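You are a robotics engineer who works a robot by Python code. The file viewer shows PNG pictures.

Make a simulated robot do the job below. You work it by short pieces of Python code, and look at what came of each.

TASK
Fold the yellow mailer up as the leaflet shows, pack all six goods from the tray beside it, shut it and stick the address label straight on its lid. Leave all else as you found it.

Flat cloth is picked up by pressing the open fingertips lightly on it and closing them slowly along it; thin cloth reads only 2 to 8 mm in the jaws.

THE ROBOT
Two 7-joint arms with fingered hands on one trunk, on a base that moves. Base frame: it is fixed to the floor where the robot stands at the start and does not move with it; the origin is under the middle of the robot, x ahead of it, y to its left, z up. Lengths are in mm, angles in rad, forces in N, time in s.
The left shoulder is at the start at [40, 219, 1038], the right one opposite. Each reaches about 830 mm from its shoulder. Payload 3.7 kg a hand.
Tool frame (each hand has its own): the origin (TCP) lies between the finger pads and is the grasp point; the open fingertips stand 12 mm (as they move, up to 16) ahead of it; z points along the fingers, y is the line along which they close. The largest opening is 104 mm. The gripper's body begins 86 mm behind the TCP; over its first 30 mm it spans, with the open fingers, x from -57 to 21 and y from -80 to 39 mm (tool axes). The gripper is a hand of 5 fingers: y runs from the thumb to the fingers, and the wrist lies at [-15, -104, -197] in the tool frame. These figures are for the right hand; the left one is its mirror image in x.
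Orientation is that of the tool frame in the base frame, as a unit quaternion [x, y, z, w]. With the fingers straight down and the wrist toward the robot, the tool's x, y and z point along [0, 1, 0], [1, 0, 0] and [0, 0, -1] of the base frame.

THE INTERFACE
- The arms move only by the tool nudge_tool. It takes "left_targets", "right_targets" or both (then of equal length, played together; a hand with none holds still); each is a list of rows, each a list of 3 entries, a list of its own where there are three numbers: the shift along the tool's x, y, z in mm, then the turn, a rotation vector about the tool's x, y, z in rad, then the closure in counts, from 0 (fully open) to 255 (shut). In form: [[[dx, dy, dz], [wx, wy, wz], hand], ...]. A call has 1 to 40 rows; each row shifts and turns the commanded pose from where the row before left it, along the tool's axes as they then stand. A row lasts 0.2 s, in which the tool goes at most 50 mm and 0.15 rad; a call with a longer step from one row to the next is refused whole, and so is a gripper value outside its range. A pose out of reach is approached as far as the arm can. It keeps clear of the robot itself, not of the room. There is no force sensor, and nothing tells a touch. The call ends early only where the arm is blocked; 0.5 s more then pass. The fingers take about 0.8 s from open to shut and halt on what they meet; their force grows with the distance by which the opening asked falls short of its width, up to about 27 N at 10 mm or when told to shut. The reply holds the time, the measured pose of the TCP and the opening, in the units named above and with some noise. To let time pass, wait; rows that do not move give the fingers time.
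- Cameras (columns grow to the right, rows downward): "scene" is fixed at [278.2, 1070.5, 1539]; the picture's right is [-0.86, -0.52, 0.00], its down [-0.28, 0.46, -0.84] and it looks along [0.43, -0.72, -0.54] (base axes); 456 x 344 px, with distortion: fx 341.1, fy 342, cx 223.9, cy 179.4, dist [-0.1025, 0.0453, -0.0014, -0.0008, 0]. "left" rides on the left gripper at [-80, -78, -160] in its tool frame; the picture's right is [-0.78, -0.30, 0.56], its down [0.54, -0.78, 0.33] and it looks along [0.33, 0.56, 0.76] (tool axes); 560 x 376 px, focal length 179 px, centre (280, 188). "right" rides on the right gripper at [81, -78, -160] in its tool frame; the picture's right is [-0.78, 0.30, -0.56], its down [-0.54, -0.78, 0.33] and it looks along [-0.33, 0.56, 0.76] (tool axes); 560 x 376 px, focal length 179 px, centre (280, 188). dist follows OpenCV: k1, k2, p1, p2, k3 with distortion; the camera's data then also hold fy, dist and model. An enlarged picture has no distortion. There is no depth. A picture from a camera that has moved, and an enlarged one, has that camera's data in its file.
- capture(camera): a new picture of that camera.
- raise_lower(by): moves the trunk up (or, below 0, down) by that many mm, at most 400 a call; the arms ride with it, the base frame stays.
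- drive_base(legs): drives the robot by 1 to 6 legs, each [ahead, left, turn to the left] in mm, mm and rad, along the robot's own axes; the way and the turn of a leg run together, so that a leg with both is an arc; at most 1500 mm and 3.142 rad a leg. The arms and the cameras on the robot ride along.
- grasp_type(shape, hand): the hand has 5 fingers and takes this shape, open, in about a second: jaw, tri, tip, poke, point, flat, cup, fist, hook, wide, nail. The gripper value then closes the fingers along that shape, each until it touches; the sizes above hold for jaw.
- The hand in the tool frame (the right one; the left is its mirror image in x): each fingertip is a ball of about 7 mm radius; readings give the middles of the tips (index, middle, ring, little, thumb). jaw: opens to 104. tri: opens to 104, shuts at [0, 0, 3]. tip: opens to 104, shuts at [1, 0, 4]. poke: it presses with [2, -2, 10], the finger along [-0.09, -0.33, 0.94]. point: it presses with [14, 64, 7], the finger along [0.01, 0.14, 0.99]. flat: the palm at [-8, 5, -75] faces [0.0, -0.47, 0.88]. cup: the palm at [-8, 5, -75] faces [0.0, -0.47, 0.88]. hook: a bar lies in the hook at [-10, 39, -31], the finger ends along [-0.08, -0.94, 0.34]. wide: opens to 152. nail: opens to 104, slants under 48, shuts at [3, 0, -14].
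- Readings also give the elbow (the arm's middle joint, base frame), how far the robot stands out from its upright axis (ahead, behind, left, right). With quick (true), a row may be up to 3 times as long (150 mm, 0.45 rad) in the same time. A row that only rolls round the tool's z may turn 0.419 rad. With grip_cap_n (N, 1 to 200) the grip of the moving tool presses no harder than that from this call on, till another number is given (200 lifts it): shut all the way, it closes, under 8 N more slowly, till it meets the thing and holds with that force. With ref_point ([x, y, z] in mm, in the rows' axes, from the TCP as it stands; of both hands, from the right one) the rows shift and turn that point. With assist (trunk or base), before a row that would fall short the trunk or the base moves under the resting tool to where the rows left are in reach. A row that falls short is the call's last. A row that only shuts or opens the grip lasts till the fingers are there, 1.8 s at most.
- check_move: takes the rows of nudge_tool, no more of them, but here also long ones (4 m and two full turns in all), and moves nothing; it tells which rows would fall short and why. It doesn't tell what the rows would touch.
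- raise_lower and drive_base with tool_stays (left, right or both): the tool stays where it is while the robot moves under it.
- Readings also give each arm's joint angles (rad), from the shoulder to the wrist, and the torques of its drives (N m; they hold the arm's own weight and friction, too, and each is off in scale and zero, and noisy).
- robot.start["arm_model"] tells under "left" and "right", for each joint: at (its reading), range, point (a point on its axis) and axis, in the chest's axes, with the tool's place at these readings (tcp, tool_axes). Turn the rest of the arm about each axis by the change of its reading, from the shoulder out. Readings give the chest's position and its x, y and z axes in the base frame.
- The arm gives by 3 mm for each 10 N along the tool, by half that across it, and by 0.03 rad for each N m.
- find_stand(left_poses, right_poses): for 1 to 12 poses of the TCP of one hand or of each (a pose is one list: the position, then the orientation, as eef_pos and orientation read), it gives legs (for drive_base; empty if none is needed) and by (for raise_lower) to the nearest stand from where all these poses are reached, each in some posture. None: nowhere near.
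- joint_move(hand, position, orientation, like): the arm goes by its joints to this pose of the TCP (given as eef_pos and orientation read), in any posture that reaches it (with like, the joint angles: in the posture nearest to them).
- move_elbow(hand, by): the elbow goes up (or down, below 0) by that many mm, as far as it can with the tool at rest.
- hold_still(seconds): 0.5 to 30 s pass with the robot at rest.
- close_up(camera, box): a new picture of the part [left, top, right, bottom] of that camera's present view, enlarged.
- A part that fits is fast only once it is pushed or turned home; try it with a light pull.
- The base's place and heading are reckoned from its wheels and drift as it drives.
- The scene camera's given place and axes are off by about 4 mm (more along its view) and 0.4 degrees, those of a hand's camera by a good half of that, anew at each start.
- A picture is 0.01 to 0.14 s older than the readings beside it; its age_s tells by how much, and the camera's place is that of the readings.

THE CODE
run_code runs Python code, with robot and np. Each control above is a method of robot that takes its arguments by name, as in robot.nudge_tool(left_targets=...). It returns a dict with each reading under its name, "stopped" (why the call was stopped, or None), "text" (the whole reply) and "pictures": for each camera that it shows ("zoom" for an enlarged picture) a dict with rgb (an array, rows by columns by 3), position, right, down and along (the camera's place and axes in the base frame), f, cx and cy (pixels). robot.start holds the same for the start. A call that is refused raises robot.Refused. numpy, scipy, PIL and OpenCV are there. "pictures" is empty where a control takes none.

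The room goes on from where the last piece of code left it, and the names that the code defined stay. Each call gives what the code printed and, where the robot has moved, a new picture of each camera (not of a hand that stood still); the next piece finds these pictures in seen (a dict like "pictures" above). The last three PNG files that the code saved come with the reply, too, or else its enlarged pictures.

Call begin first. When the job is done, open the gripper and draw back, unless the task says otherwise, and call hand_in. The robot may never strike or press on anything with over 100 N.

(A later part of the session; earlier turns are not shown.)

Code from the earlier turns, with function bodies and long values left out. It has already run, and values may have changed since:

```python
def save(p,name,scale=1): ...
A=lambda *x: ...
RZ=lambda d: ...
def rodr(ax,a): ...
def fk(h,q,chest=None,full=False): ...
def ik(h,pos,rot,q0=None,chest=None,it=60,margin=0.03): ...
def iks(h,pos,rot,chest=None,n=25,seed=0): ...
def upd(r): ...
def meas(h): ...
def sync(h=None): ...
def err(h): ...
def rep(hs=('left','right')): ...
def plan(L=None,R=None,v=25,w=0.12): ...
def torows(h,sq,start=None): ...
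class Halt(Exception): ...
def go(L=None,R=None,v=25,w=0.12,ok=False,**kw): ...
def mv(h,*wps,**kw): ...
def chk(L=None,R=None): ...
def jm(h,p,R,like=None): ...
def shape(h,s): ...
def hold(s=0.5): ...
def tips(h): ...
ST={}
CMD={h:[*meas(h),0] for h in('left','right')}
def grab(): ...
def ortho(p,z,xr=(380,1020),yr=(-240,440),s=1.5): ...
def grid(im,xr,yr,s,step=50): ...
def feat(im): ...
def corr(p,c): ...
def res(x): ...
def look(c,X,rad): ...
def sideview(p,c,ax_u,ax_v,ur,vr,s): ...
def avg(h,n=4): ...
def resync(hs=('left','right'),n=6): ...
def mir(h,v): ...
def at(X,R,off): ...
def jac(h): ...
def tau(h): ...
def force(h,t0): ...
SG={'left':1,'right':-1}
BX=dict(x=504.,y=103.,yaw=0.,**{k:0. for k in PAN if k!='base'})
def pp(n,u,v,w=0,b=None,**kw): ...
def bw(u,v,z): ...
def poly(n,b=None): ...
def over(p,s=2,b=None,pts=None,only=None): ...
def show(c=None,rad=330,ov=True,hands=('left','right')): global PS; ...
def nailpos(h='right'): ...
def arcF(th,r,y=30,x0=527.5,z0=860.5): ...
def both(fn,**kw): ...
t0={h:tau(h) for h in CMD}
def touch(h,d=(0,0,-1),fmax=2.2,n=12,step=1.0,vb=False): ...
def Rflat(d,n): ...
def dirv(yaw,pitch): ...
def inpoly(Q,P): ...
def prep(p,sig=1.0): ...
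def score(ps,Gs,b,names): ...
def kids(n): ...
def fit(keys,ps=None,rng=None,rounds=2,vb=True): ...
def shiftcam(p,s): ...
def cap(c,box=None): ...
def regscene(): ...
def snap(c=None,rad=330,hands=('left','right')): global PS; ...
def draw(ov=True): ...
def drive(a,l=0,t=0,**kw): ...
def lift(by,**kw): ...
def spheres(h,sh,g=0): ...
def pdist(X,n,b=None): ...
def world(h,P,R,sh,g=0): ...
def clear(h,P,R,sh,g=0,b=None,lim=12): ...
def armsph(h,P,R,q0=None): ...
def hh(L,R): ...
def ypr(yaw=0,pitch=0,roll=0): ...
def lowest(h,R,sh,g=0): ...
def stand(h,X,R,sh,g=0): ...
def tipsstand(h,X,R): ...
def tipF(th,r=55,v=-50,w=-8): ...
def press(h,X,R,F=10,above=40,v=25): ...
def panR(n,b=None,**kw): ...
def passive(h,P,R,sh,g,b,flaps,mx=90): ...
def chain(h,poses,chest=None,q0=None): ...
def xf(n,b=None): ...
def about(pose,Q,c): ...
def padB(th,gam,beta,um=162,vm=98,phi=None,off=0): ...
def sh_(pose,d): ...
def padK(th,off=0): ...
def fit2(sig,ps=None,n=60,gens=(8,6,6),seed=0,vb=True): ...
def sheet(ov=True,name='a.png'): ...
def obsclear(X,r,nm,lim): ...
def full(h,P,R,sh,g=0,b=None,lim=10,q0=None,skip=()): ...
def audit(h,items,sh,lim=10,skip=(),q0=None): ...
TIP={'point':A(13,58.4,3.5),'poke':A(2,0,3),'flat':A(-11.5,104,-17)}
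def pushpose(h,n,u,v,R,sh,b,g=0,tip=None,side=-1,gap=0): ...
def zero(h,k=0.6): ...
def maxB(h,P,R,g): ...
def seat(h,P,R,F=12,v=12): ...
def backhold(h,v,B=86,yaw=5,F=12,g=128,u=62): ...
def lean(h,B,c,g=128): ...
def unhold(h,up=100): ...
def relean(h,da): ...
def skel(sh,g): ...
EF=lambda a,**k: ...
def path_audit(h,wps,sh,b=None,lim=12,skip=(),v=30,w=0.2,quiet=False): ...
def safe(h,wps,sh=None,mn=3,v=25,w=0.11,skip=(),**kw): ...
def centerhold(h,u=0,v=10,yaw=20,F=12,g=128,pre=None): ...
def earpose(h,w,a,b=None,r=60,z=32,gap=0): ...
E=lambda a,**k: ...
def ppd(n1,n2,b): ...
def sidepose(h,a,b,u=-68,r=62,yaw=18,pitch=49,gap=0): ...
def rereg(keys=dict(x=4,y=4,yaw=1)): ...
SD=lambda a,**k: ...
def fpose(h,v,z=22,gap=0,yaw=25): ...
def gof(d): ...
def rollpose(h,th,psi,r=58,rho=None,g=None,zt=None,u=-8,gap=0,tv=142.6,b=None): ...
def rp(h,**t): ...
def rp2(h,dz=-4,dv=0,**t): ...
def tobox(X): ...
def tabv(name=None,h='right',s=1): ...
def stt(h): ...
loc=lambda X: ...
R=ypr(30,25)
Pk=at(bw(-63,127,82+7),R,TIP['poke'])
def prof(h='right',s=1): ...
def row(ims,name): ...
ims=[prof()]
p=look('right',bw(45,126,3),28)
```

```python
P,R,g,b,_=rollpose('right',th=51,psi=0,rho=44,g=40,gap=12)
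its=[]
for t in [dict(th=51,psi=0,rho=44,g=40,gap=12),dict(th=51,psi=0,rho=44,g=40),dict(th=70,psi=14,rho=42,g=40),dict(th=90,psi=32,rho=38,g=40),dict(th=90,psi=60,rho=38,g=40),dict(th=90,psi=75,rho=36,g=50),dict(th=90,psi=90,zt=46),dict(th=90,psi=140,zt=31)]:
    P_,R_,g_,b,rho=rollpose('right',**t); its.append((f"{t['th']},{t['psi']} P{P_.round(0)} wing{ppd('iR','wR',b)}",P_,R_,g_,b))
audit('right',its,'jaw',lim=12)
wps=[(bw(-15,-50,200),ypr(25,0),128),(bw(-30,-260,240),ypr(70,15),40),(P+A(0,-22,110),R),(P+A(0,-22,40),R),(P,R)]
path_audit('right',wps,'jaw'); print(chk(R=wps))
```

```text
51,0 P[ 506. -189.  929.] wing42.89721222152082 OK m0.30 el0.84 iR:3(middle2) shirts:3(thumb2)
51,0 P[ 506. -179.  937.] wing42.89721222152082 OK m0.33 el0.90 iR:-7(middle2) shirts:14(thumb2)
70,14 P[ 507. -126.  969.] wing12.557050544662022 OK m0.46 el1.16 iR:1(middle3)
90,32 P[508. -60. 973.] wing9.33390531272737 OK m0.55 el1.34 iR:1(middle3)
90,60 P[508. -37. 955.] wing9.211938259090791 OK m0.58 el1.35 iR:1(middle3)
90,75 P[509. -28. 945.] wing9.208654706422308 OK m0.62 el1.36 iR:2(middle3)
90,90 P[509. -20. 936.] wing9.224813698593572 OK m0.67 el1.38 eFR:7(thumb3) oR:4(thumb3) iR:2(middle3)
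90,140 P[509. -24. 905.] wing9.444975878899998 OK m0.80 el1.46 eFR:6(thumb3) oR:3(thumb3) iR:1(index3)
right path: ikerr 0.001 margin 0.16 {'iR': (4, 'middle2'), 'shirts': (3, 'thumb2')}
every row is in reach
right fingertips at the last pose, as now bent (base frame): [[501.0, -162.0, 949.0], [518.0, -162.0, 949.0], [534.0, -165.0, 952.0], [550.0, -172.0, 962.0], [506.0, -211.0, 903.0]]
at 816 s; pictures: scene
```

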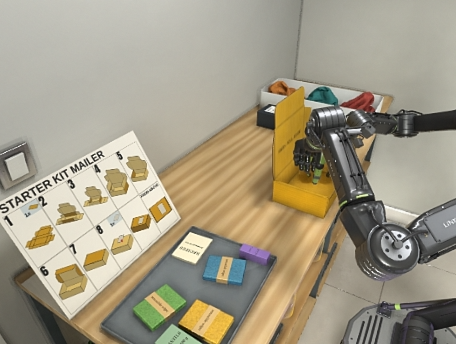

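```python
def edgepose(h,th,psi,rho,g,dz=-16,gap=0,u=-8):
    s=SG[h]; S_='L' if s>0 else 'R'; b=dict(BX,**{'o'+S_:th,'s'+S_:psi/2,'i'+S_:psi/2}); R=ypr(-s*90,rho); w=104*(1-g/255)
    E=pp('i'+S_,u,s*294.5,0,b); P=at(E+A(0,s*60,dz),R,A(0,w/2+7,4))
    for k in range(200):
        X,r,nm=world(h,P,R,'jaw',g)
        if (pdist(X,'i'+S_,b)-r).min()<=gap: break
        P=P-A(0,s*0.5,0)
    return P,R,g,b
its=[]
for t in [dict(th=51,psi=0,rho=28,g=40,gap=12),dict(th=51,psi=0,rho=28,g=40),dict(th=60,psi=7,rho=33,g=40),dict(th=70,psi=14,rho=40,g=40)]:
    P_,R_,g_,b=edgepose('right',**t); its.append((f"{t['th']},{t['psi']} P{P_.round(0)}",P_,R_,g_,b))
audit('right',its,'jaw',lim=25)
P,R=its[0][1:3]
wps=[(bw(-15,-50,200),ypr(25,0),128),(bw(-30,-260,240),ypr(70,15),40),(P+A(0,-12,90),R),(P+A(0,-8,30),R),(P,R)]
safe('right',wps,mn=8); zero('right')
centerhold('left',u=5,v=50,yaw=25,F=18,pre=[(bw(-30,120,220),ypr(-35,0),128)])
snap(rad=330); sheet(True,'a.png'); rep()
```

```text
51,0 P[ 506. -211.  951.] OK m0.36 el1.01 iR:12(middle2) shirts:15(thumb3)
51,0 P[ 506. -199.  951.] OK m0.39 el1.05 iR:0(middle3) shirts:15(thumb3)
60,7 P[ 507. -166.  966.] OK m0.46 el1.12 iR:0(middle3)
70,14 P[ 507. -126.  972.] OK m0.47 el1.18 iR:0(middle3)
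right path: ikerr 0.001 margin 0.16 {'iR': (12, 'middle2'), 'shirts': (15, 'thumb3')}
left path: ikerr 0.000 margin 0.46 {}
seat left [-2.9  2.7 19. ] [  0.    0.  -10.1]
L [525.6 139.1 873.8] err [ 1.5 -1.6  9.7] [ 0.2 -0.  -0.1] w 53.3 q [ 1.05  0.48 -1.21  1.76  0.72 -1.24  0.72]
R [ 505.2 -212.1  950.9] err [-1.5 -1.8  0.2] [ 0.1 -0.1 -0.1] w 90.0 q [ 0.84  0.83 -0.42  1.04  2.03 -1.75 -1.45]
at 831 s; pictures: scene, right, left, a.png
```

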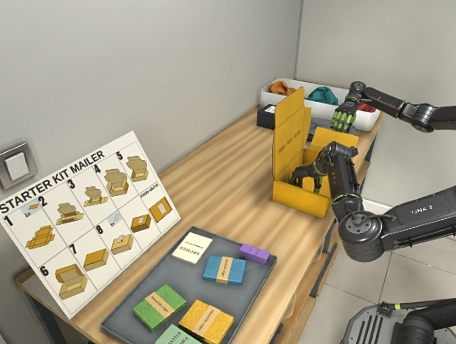

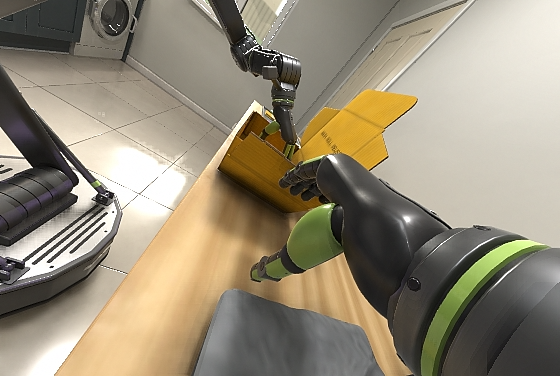

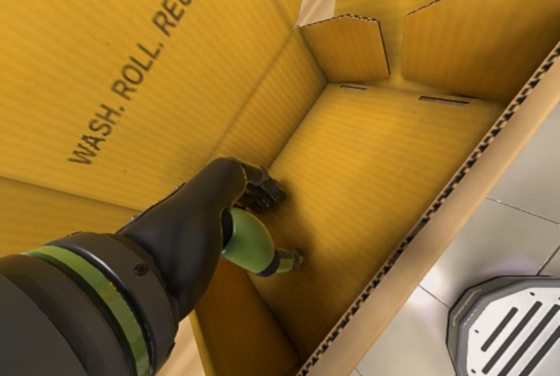

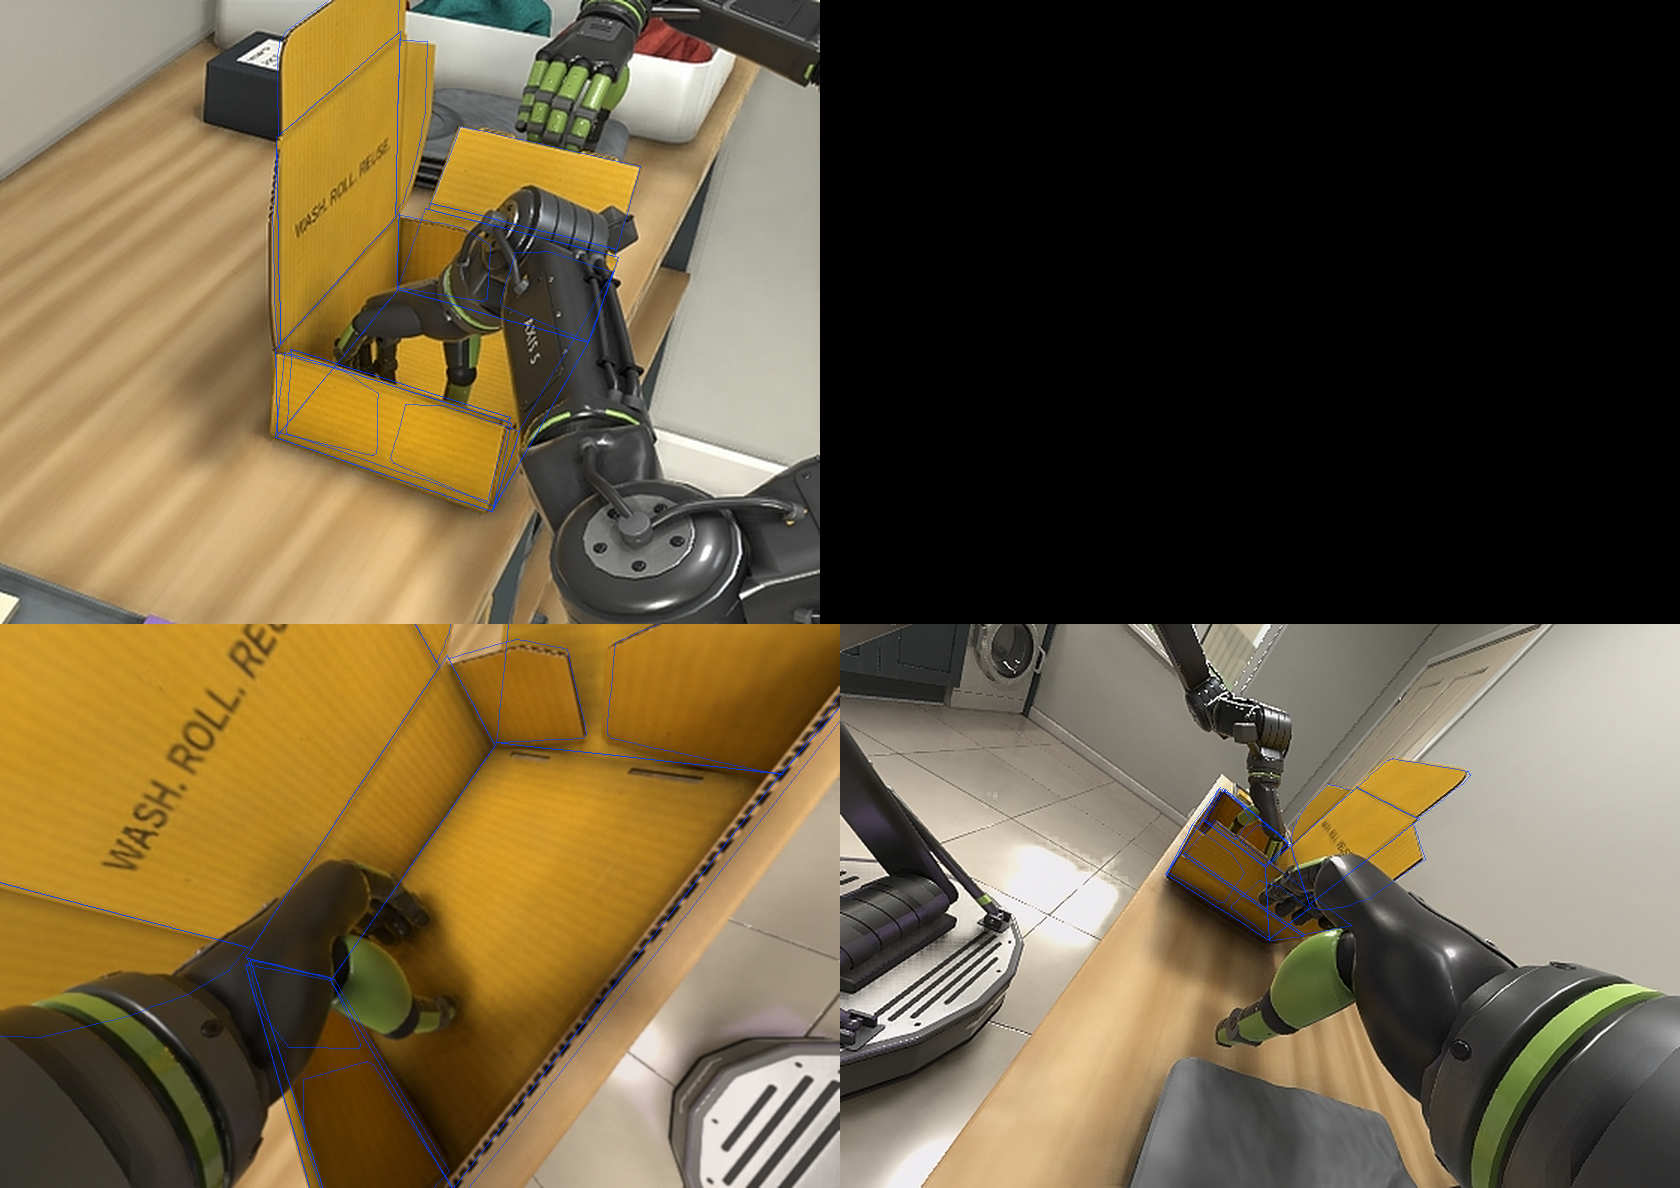

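```python
h='right'
ep=lambda **t: edgepose('right',**t)[:3]
mv(h,ep(th=51,psi=0,rho=28,g=40),ep(th=60,psi=7,rho=33,g=40),ep(th=70,psi=14,rho=40,g=40),rp(h,th=80,psi=23,rho=40,g=40),rp(h,th=90,psi=32,rho=38,g=40),v=9)
mv(h,rp(h,th=90,psi=46,rho=38,g=40),rp2(h,dz=-1,th=90,psi=60,rho=38,g=40),rp2(h,dz=-2,th=90,psi=75,rho=36,g=58),rp2(h,dz=-3,th=90,psi=90,zt=46),v=8)
hold(); rep(); print(A([tobox(x) for x in tips(h)]).round(1))
BX.update(oR=90,sR=45,iR=45,eFR=91,eBR=91)
snap(rad=330); fit2(dict(oR=3,sR=10,iR=10,B=1,F=1)); sheet(True,'a.png')
```

```text
L [526.2 138.6 874.7] err [ 2.1 -2.1 10.6] [ 0.  -0.3 -0.1] w 51.0 q [ 1.05  0.48 -1.21  1.76  0.72 -1.24  0.72]
R [509.8 -23.3 936.3] err [ 1.1 -3.7  3.6] [ 0.1 -0.  -0.2] w 51.0 q [ 0.72  0.61 -0.49  1.39  1.94 -1.37 -1.21]
[[ -12.8  -84.3   89.5]
 [   4.1  -86.6   89.7]
 [  20.5  -91.    89.4]
 [  36.4  -96.1  101.6]
 [  -8.3 -141.6   55.4]]
{'oR': 94.4, 'sR': 58.9, 'iR': 28.8, 'B': 84.2, 'F': 85.0}
at 839 s; pictures: scene, right, a.png
```

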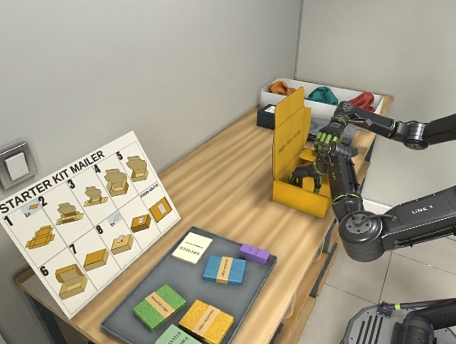

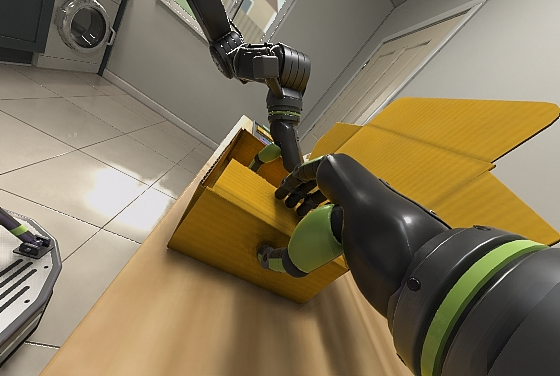

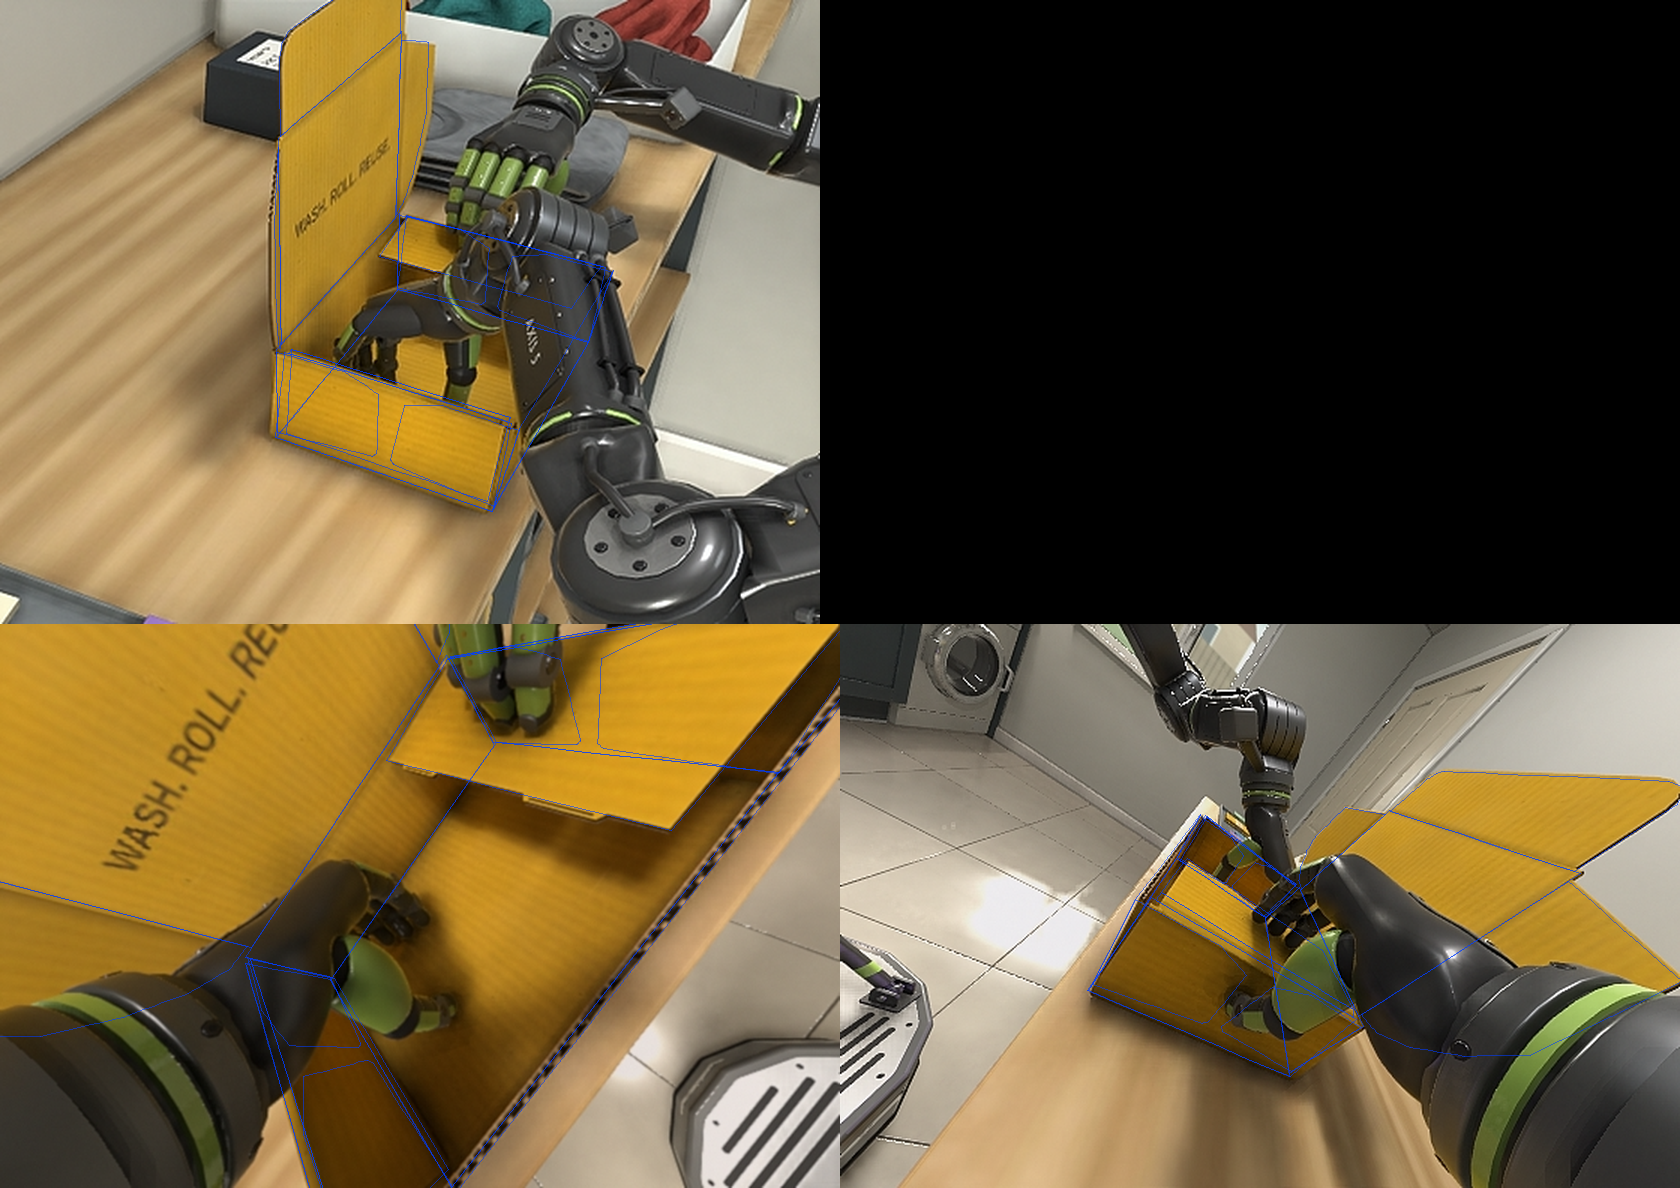

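```python
t0[h]=tau(h)
for t in [dict(th=90,psi=103,zt=42),dict(th=90,psi=115,zt=38),dict(th=90,psi=128,zt=34),dict(th=90,psi=140,zt=31),dict(th=90,psi=150,zt=28),dict(th=90,psi=160,zt=26)]:
    mv(h,rp2(h,dz=-4,**t),v=14); print(t,round(CMD[h][2]),ST[h+'_width'],A(ST[h+'_fingertips'])[[0,1,4]].tolist(),err(h)[0].round(1))
hold(); rep(); print(A([tobox(x) for x in tips(h)]).round(1))
BX.update(oR=91,sR=80,iR=80)
snap(rad=330); fit2(dict(x=2,y=2,yaw=1,oR=2,sR=8,iR=8)); sheet(True,'a.png'); tabv('b.png','left',-1)
```

```text
{'th': 90, 'psi': 103, 'zt': 42} 91 59.1 [[6.3, 38.4, 3.9], [-11.2, 36.4, 2.8], [-0.1, -40.1, 1.8]] [-0.6 -1.7  1.3]
{'th': 90, 'psi': 115, 'zt': 38} 104 59.2 [[6.3, 38.4, 3.9], [-11.0, 38.0, 3.7], [0.1, -36.1, 2.2]] [-0.6 -1.   1.3]
{'th': 90, 'psi': 128, 'zt': 34} 123 54.1 [[6.5, 35.2, 4.2], [-11.4, 36.3, 3.7], [0.2, -33.9, 2.9]] [-0.5 -1.7  1.7]
{'th': 90, 'psi': 140, 'zt': 31} 144 47.0 [[6.1, 31.8, 4.4], [-10.9, 32.5, 3.4], [0.0, -26.1, 2.5]] [-2.4 -0.1  2.4]
{'th': 90, 'psi': 150, 'zt': 28} 163 36.2 [[5.7, 26.3, 3.6], [-11.7, 27.3, 3.9], [0.8, -22.0, 2.8]] [-0.3 -1.5  1.2]
{'th': 90, 'psi': 160, 'zt': 26} 185 29.9 [[6.5, 19.9, 3.3], [-10.7, 20.8, 2.7], [-0.3, -15.3, 1.0]] [-1.  -3.1  1.5]
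L [526.7 138.5 875. ] err [ 2.6 -2.2 10.9] [-0.1 -0.2 -0.3] w 51.2 q [ 1.05  0.48 -1.21  1.76  0.72 -1.24  0.72]
R [508.  -33.5 893.1] err [-0.5 -2.5  2.1] [-0.2 -0.2 -0.2] w 27.5 q [ 0.9   0.63 -0.76  1.49  1.58 -1.42 -0.95]
[[ -14.  -102.9   29.7]
 [   3.  -102.9   30.1]
 [  19.1 -100.3   34.3]
 [  34.4 -105.    45.8]
 [  -8.  -142.2   29. ]]
{'x': 518.3, 'y': 90.6, 'yaw': -0.7, 'oR': 90.4, 'sR': 81.1, 'iR': 70.0}
at 844 s; pictures: scene, right, a.png, b.png
```

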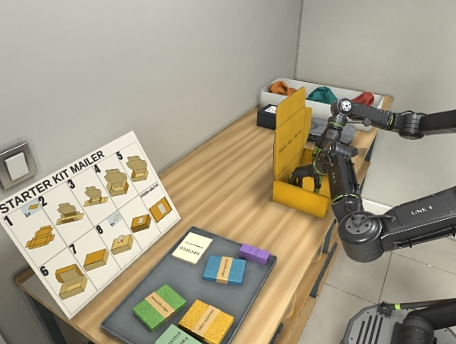

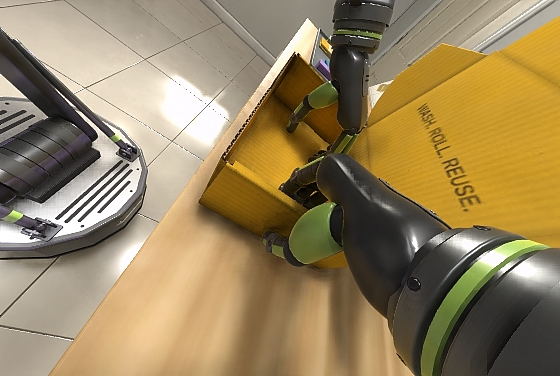

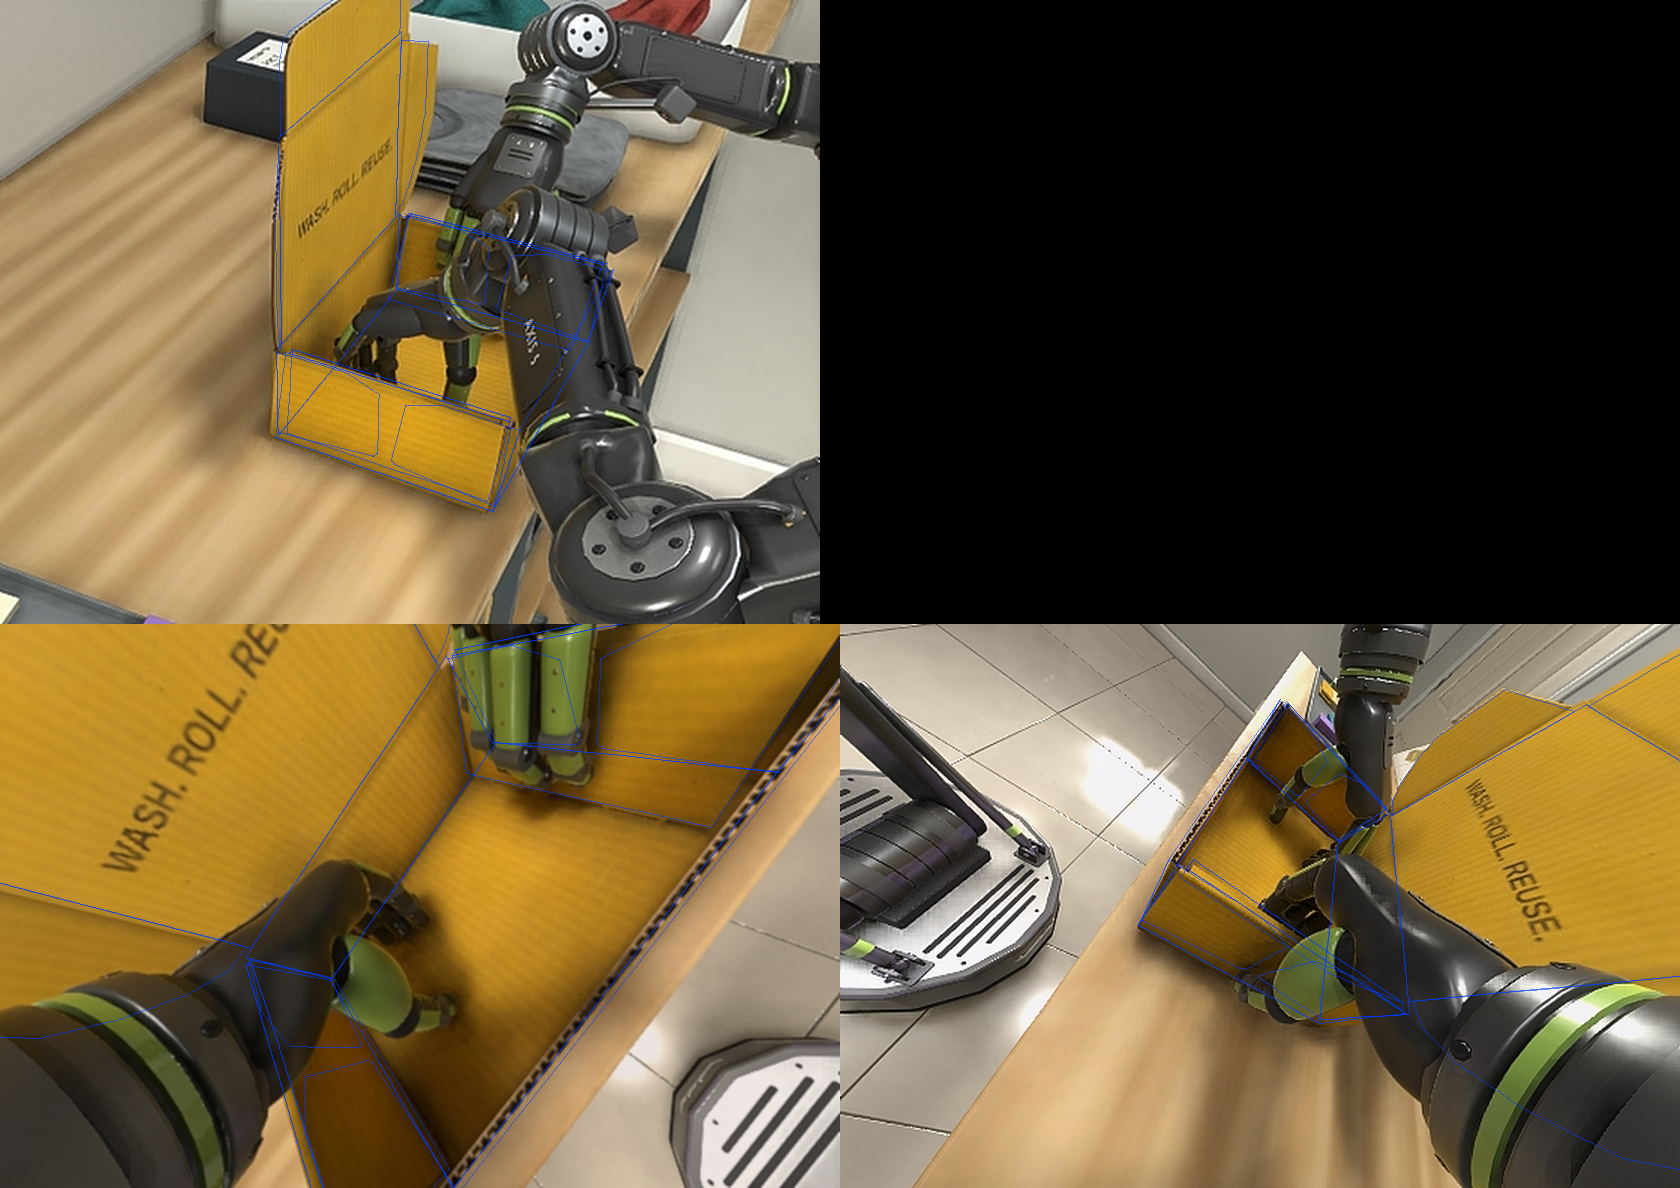

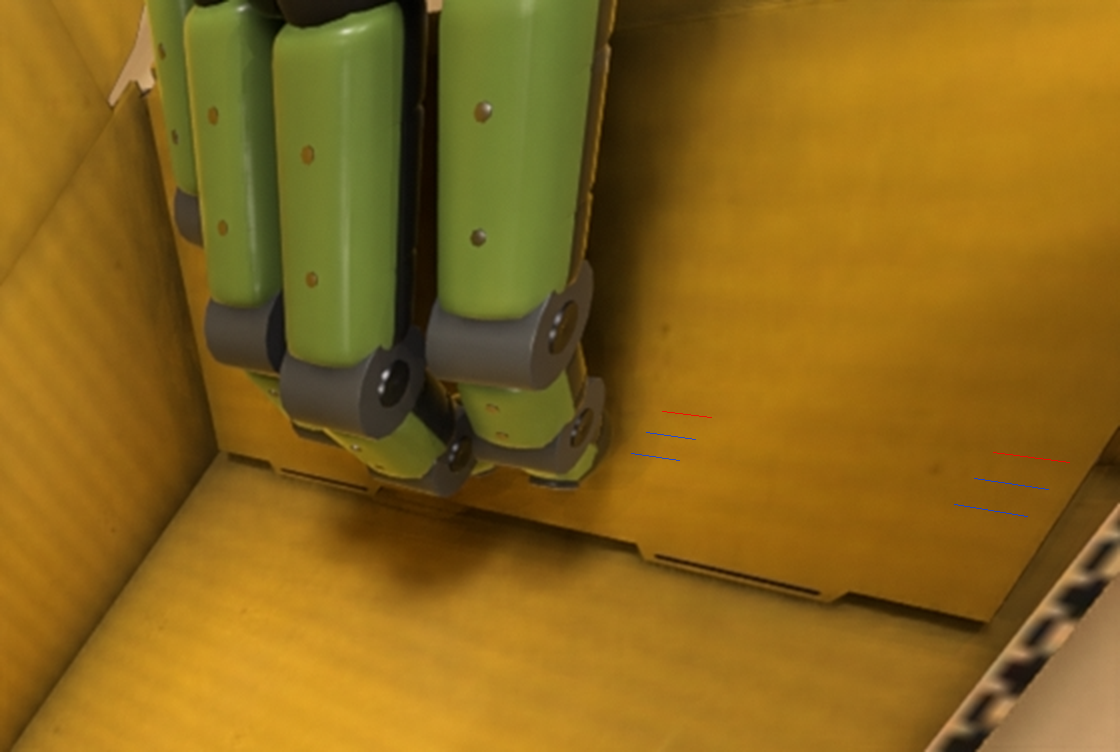

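```python
mv(h,(bw(-6,-127,26),ypr(90,3),200),v=14); mv(h,(bw(-6,-128,25),ypr(90,3),188)); zero(h,0.4)
mv(h,(bw(-6,-129,18),ypr(90,2)),v=4); hold(); t0[h]=tau(h); stt(h)
mv(h,(None,None,255)); hold(1); stt(h); tabv('a.png','left',-1)
p=look('left',bw(-45,-124,3),28); save(p,'b.png',2)
```

```text
26.8 [[5.7, 21.4, 3.7], [-11.5, 21.3, 4.6], [0.3, -21.7, 3.0]] [0.2 3.1 5.3] [ 0.9 -0.3  0.3] [-0. -0. -0.]
18.9 [[6.7, 18.0, 3.8], [-11.3, 18.2, 3.6], [0.2, -11.0, 1.9]] [-0.8  0.   2.7] [ 0.5 -0.6  0.2] [-1.3 -7.  -2.7]
at 850 s; pictures: scene, right, a.png, b.png
```

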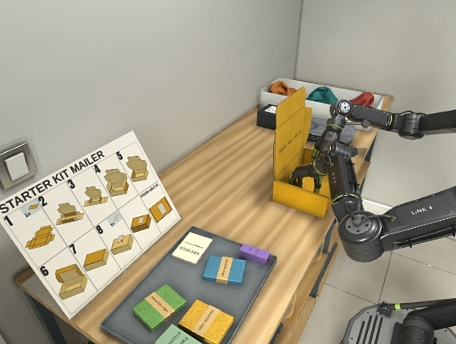

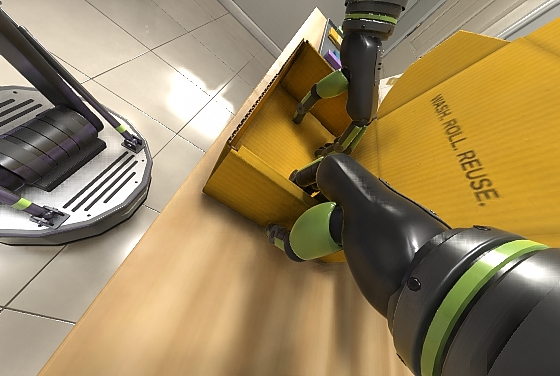

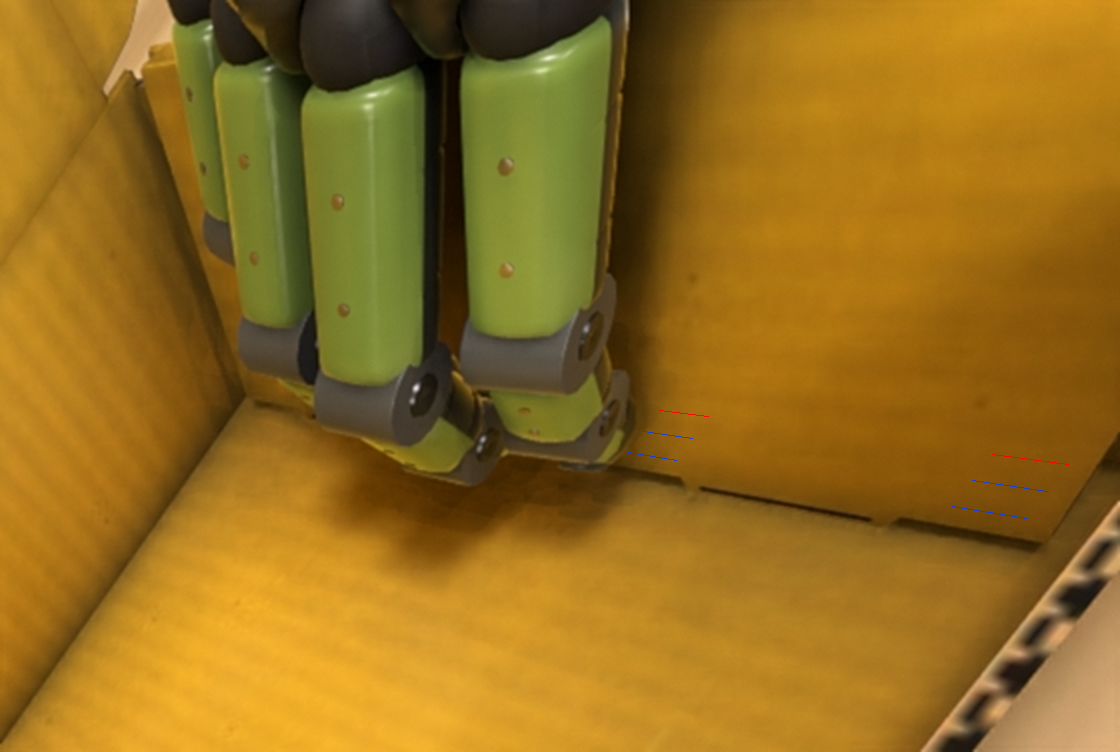

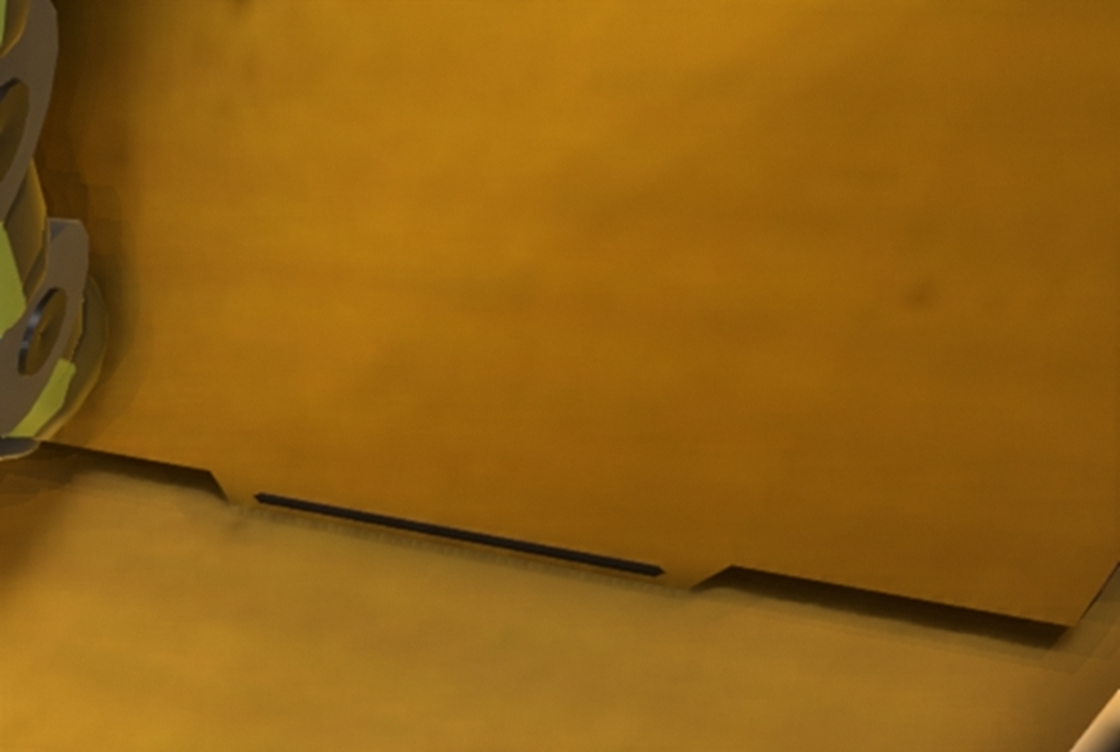

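```python
mv(h,(CMD[h][0]+A(0,-2,4),ypr(90,6)),v=2,w=0.03); hold(); stt(h)
for k in range(2):
    mv(h,(None,None,196)); mv(h,(bw(-6,-129,17),ypr(90,1)),v=3); mv(h,(CMD[h][0]+A(0,0,2.5),ypr(90,2))); hold(); stt(h)
    mv(h,(None,None,255)); hold(0.7); stt(h)
    if ST[h+'_width']<13: break
    mv(h,(CMD[h][0]+A(0,-2,4),ypr(90,7)),v=2,w=0.03); hold(); stt(h)
tabv('a.png','left',-1)
p=look('left',bw(-45,-124,3),28); save(p,'b.png',2)
```

```text
12.3 [[5.8, 13.3, 2.8], [-11.7, 12.4, 2.0], [1.3, -5.7, 0.1]] [ 0.7 -1.5 -2. ] [-0.2  0.  -0. ] [ -5.8 -13.7 -13.1]
24.1 [[6.0, 18.2, 4.3], [-10.9, 18.9, 3.5], [0.1, -18.4, 2.6]] [ 0.1 -3.  -0.8] [-0.2 -0.2 -0.1] [ -3.9 -11.6  -8.2]
0.4 [[6.2, 8.6, 4.3], [-10.1, 7.7, 4.9], [-0.1, -9.8, 2.4]] [-1.4 -0.6 -1.1] [-0.3 -0.3  0.4] [-4.6 -8.2 -7.9]
at 857 s; pictures: scene, right, a.png, b.png
```

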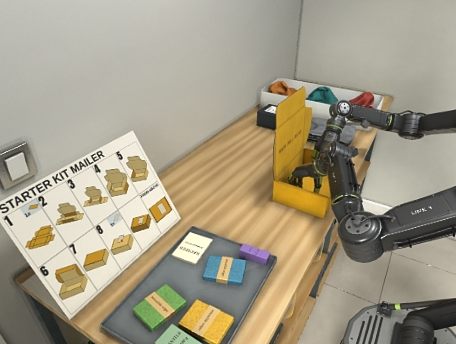

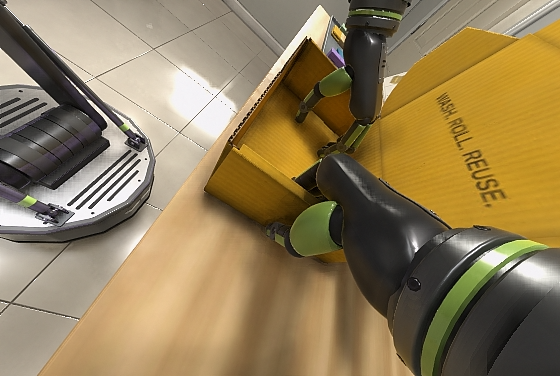

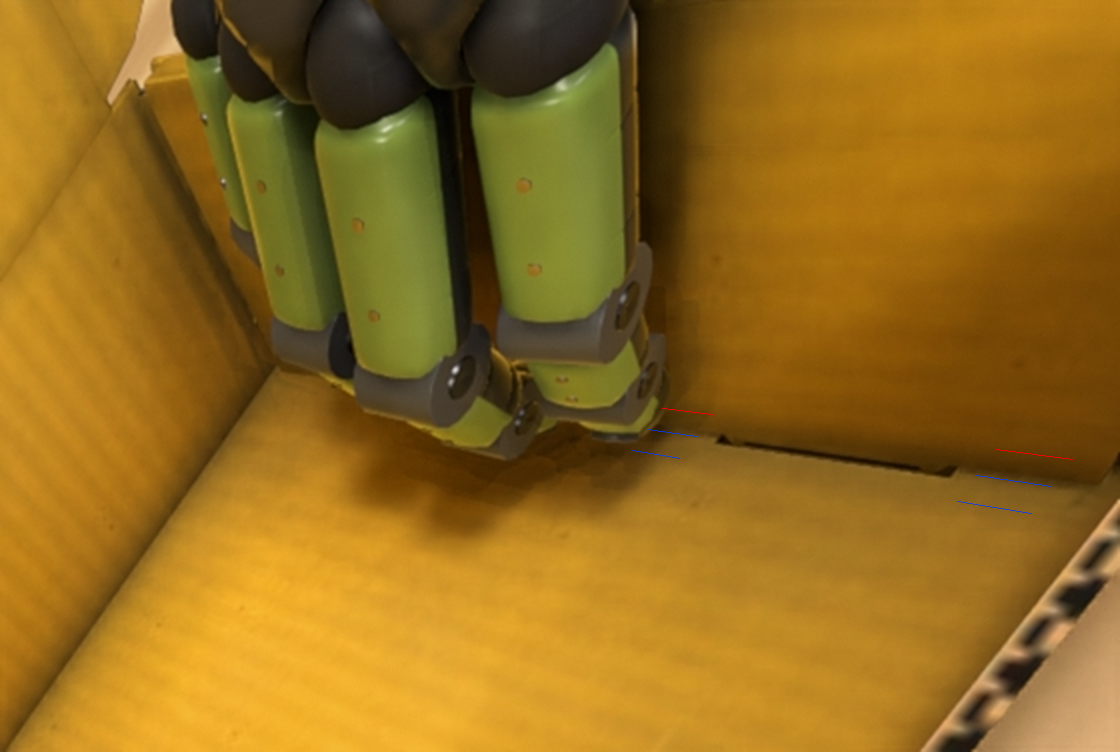

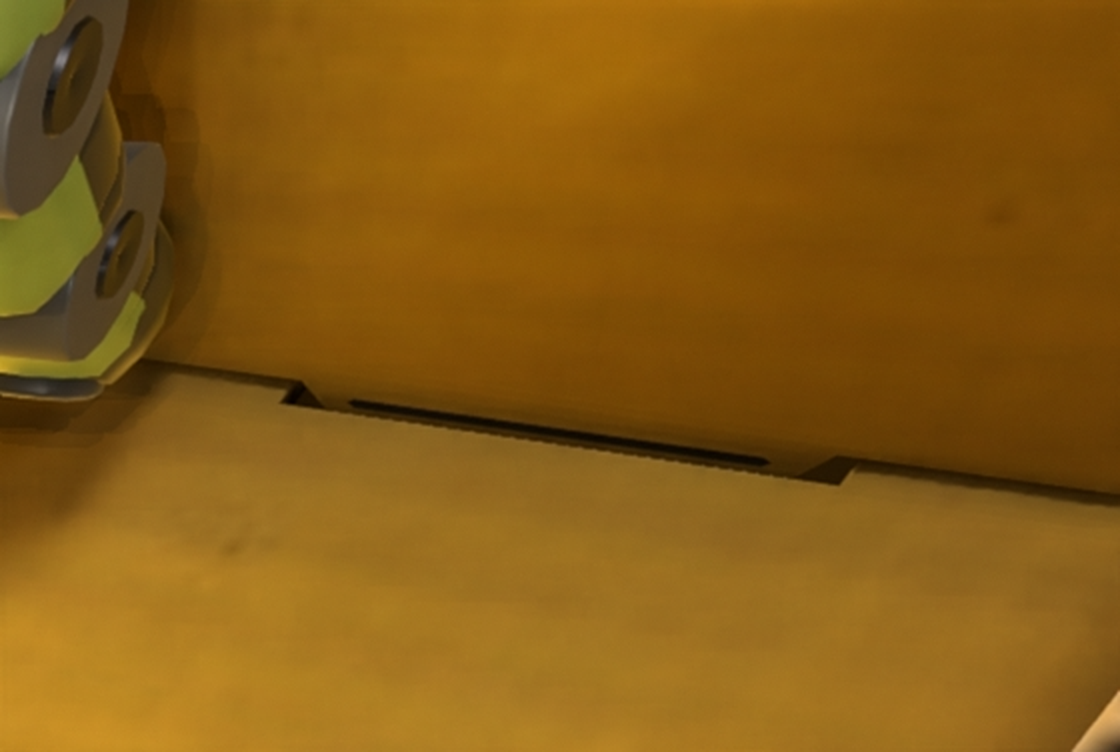

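```python
mv('right',(CMD['right'][0]+A(0,0,-3),ypr(90,0)),v=2); hold()
unhold('left',up=110)
snap(rad=330); BX.update(oR=90,sR=88,iR=92,eFR=90,eBR=90); fit2(dict(x=3,y=3,yaw=1.2,oR=1.5,B=1.5,F=1.5))
Rp=(*meas('right'),'jaw',240)
shape('left','poke')
R=ypr(-30,25); Pk=at(bw(-63,-126.5,82+7),R,mir('left',TIP['poke']))
wps=[(bw(-70,-30,150),R,0),(Pk+A(-8,25,40),R),(Pk+A(0,0,8),R)]
seq=plan(L=wps,v=20)['left']; print(min(hh((P,Q,'poke',0),Rp)[0] for P,Q,g in seq))
safe('left',wps,v=18); zero('left'); mv('left',(Pk+A(0,0,5),R),v=3); hold(); rep(); print(tobox(tips('left')[0]).round(1),ST['left_fingertips'][0])
p=look('right',bw(-63,-128,84),28); over(p,2,only=['sR','oR'],pts=[tips('left')[0]]).save('a.png')
p=look('left',bw(-55,-128,50),70); over(p,2,only=['sR'],pts=[tips('left')[0]]).save('b.png')
```

```text
{'x': 525.2, 'y': 91.5, 'yaw': -4.0, 'oR': 90.7, 'B': 85.2, 'F': 85.0}
23
left path: ikerr 0.000 margin 0.26 {'oR': (10, 'index3'), 'sR': (9, 'index3'), 'iR': (9, 'index3')}
L [455.  -27.8 956.9] err [ 1.3  0.2 -0.8] [-0.1 -0.1  0.1] w 0.0 q [ 1.02  0.19 -1.33  2.    0.18 -1.31  1.03]
R [510.9 -40.1 878.2] err [ 0.1 -1.8  0.7] [ 0.1 -0.1  0.1] w 0.6 q [ 0.91  0.62 -0.8   1.47  1.52 -1.44 -0.96]
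[ -71.8 -122.4   92.7] [-3.7, -9.8, -1.1]
at 870 s; pictures: scene, left, a.png, b.png
```

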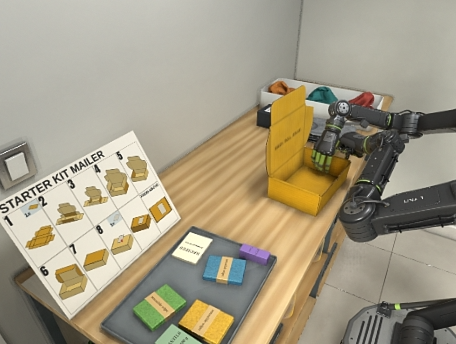

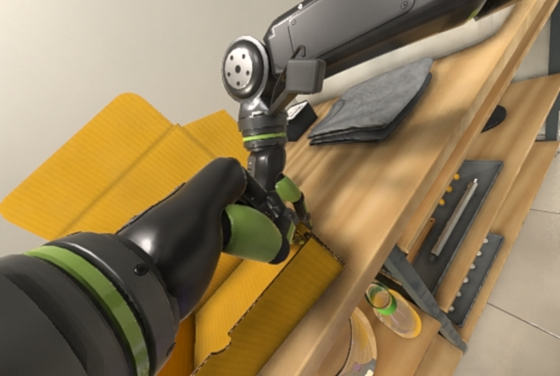

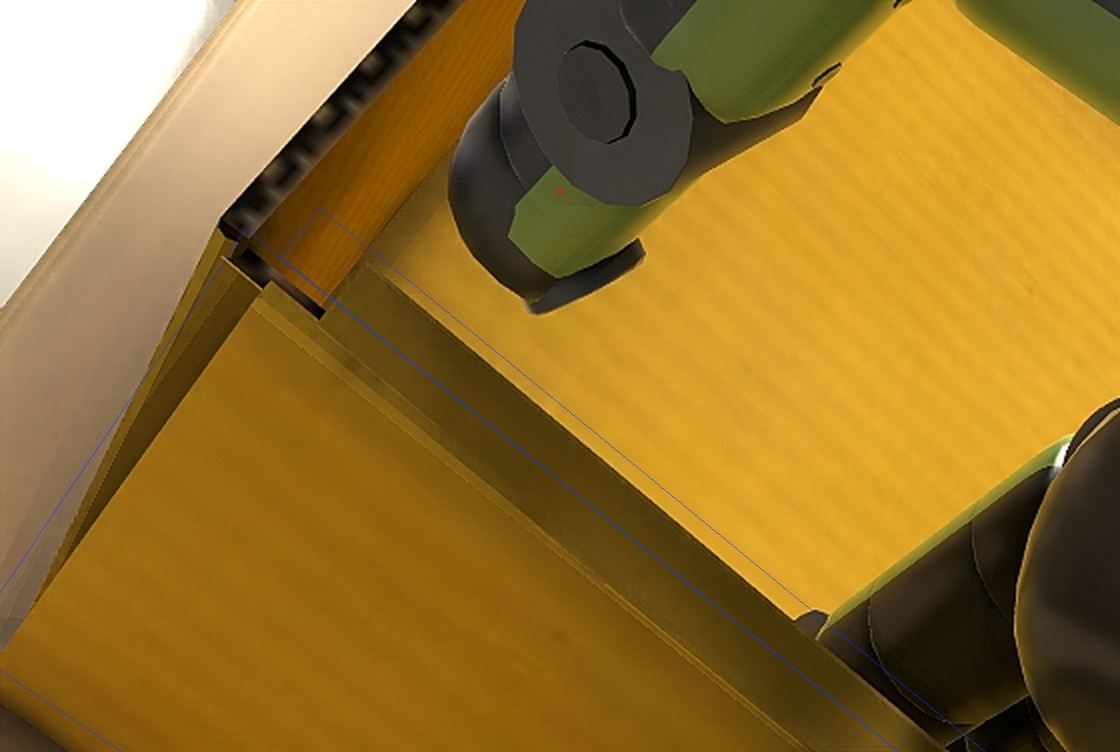

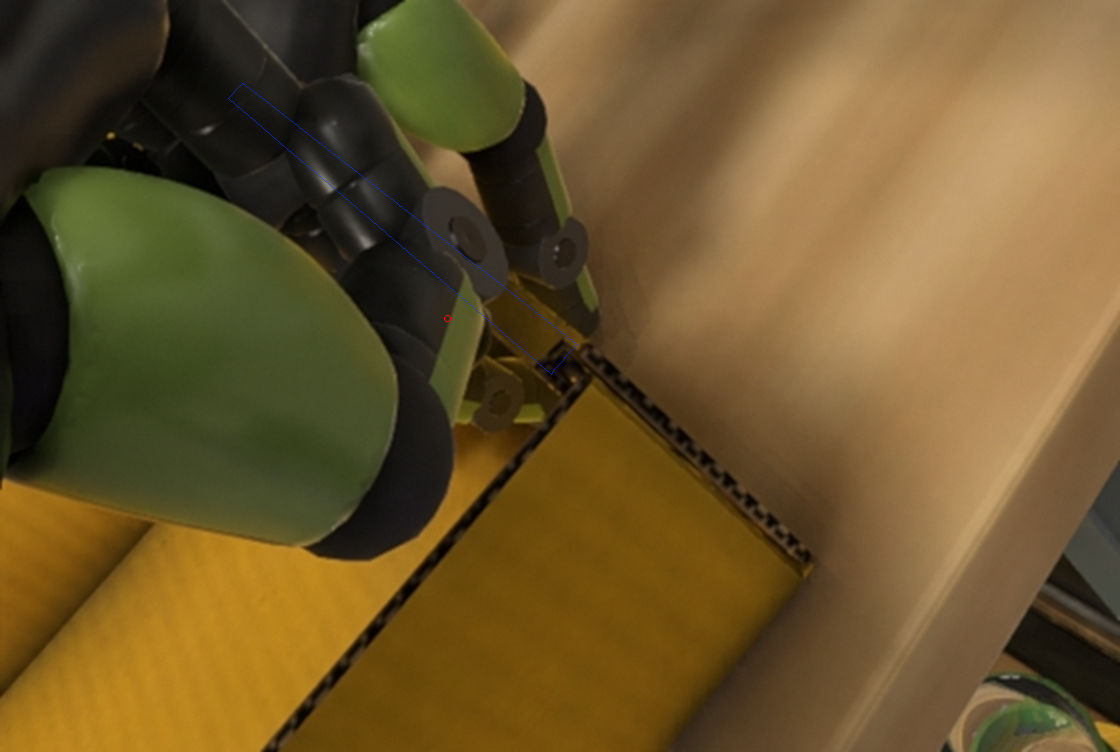

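```python
mv('left',(CMD['left'][0]+A(-4,6,14),),v=8); print(ST['left_fingertips'],ST['left_shape'])
shape('left','poke'); hold(); print(ST['left_fingertips'])
mv('left',(None,None,0),(None,None,0)); hold(); print(ST['left_fingertips'])
```

```text
[[-3.7, -9.8, -1.1], [9.6, -2.9, -46.9], [25.7, -7.2, -55.0], [36.0, -7.9, -61.9], [-16.0, 7.8, -38.9]] poke
[[-3.7, -9.8, -1.1], [9.6, -2.9, -46.9], [25.7, -7.2, -55.0], [36.0, -7.9, -61.9], [-16.0, 7.8, -38.9]]
[[-3.7, -9.8, -1.1], [9.6, -2.9, -46.9], [25.7, -7.2, -55.0], [36.0, -7.9, -61.9], [-16.0, 7.8, -38.9]]
at 874 s; pictures: scene, left
```

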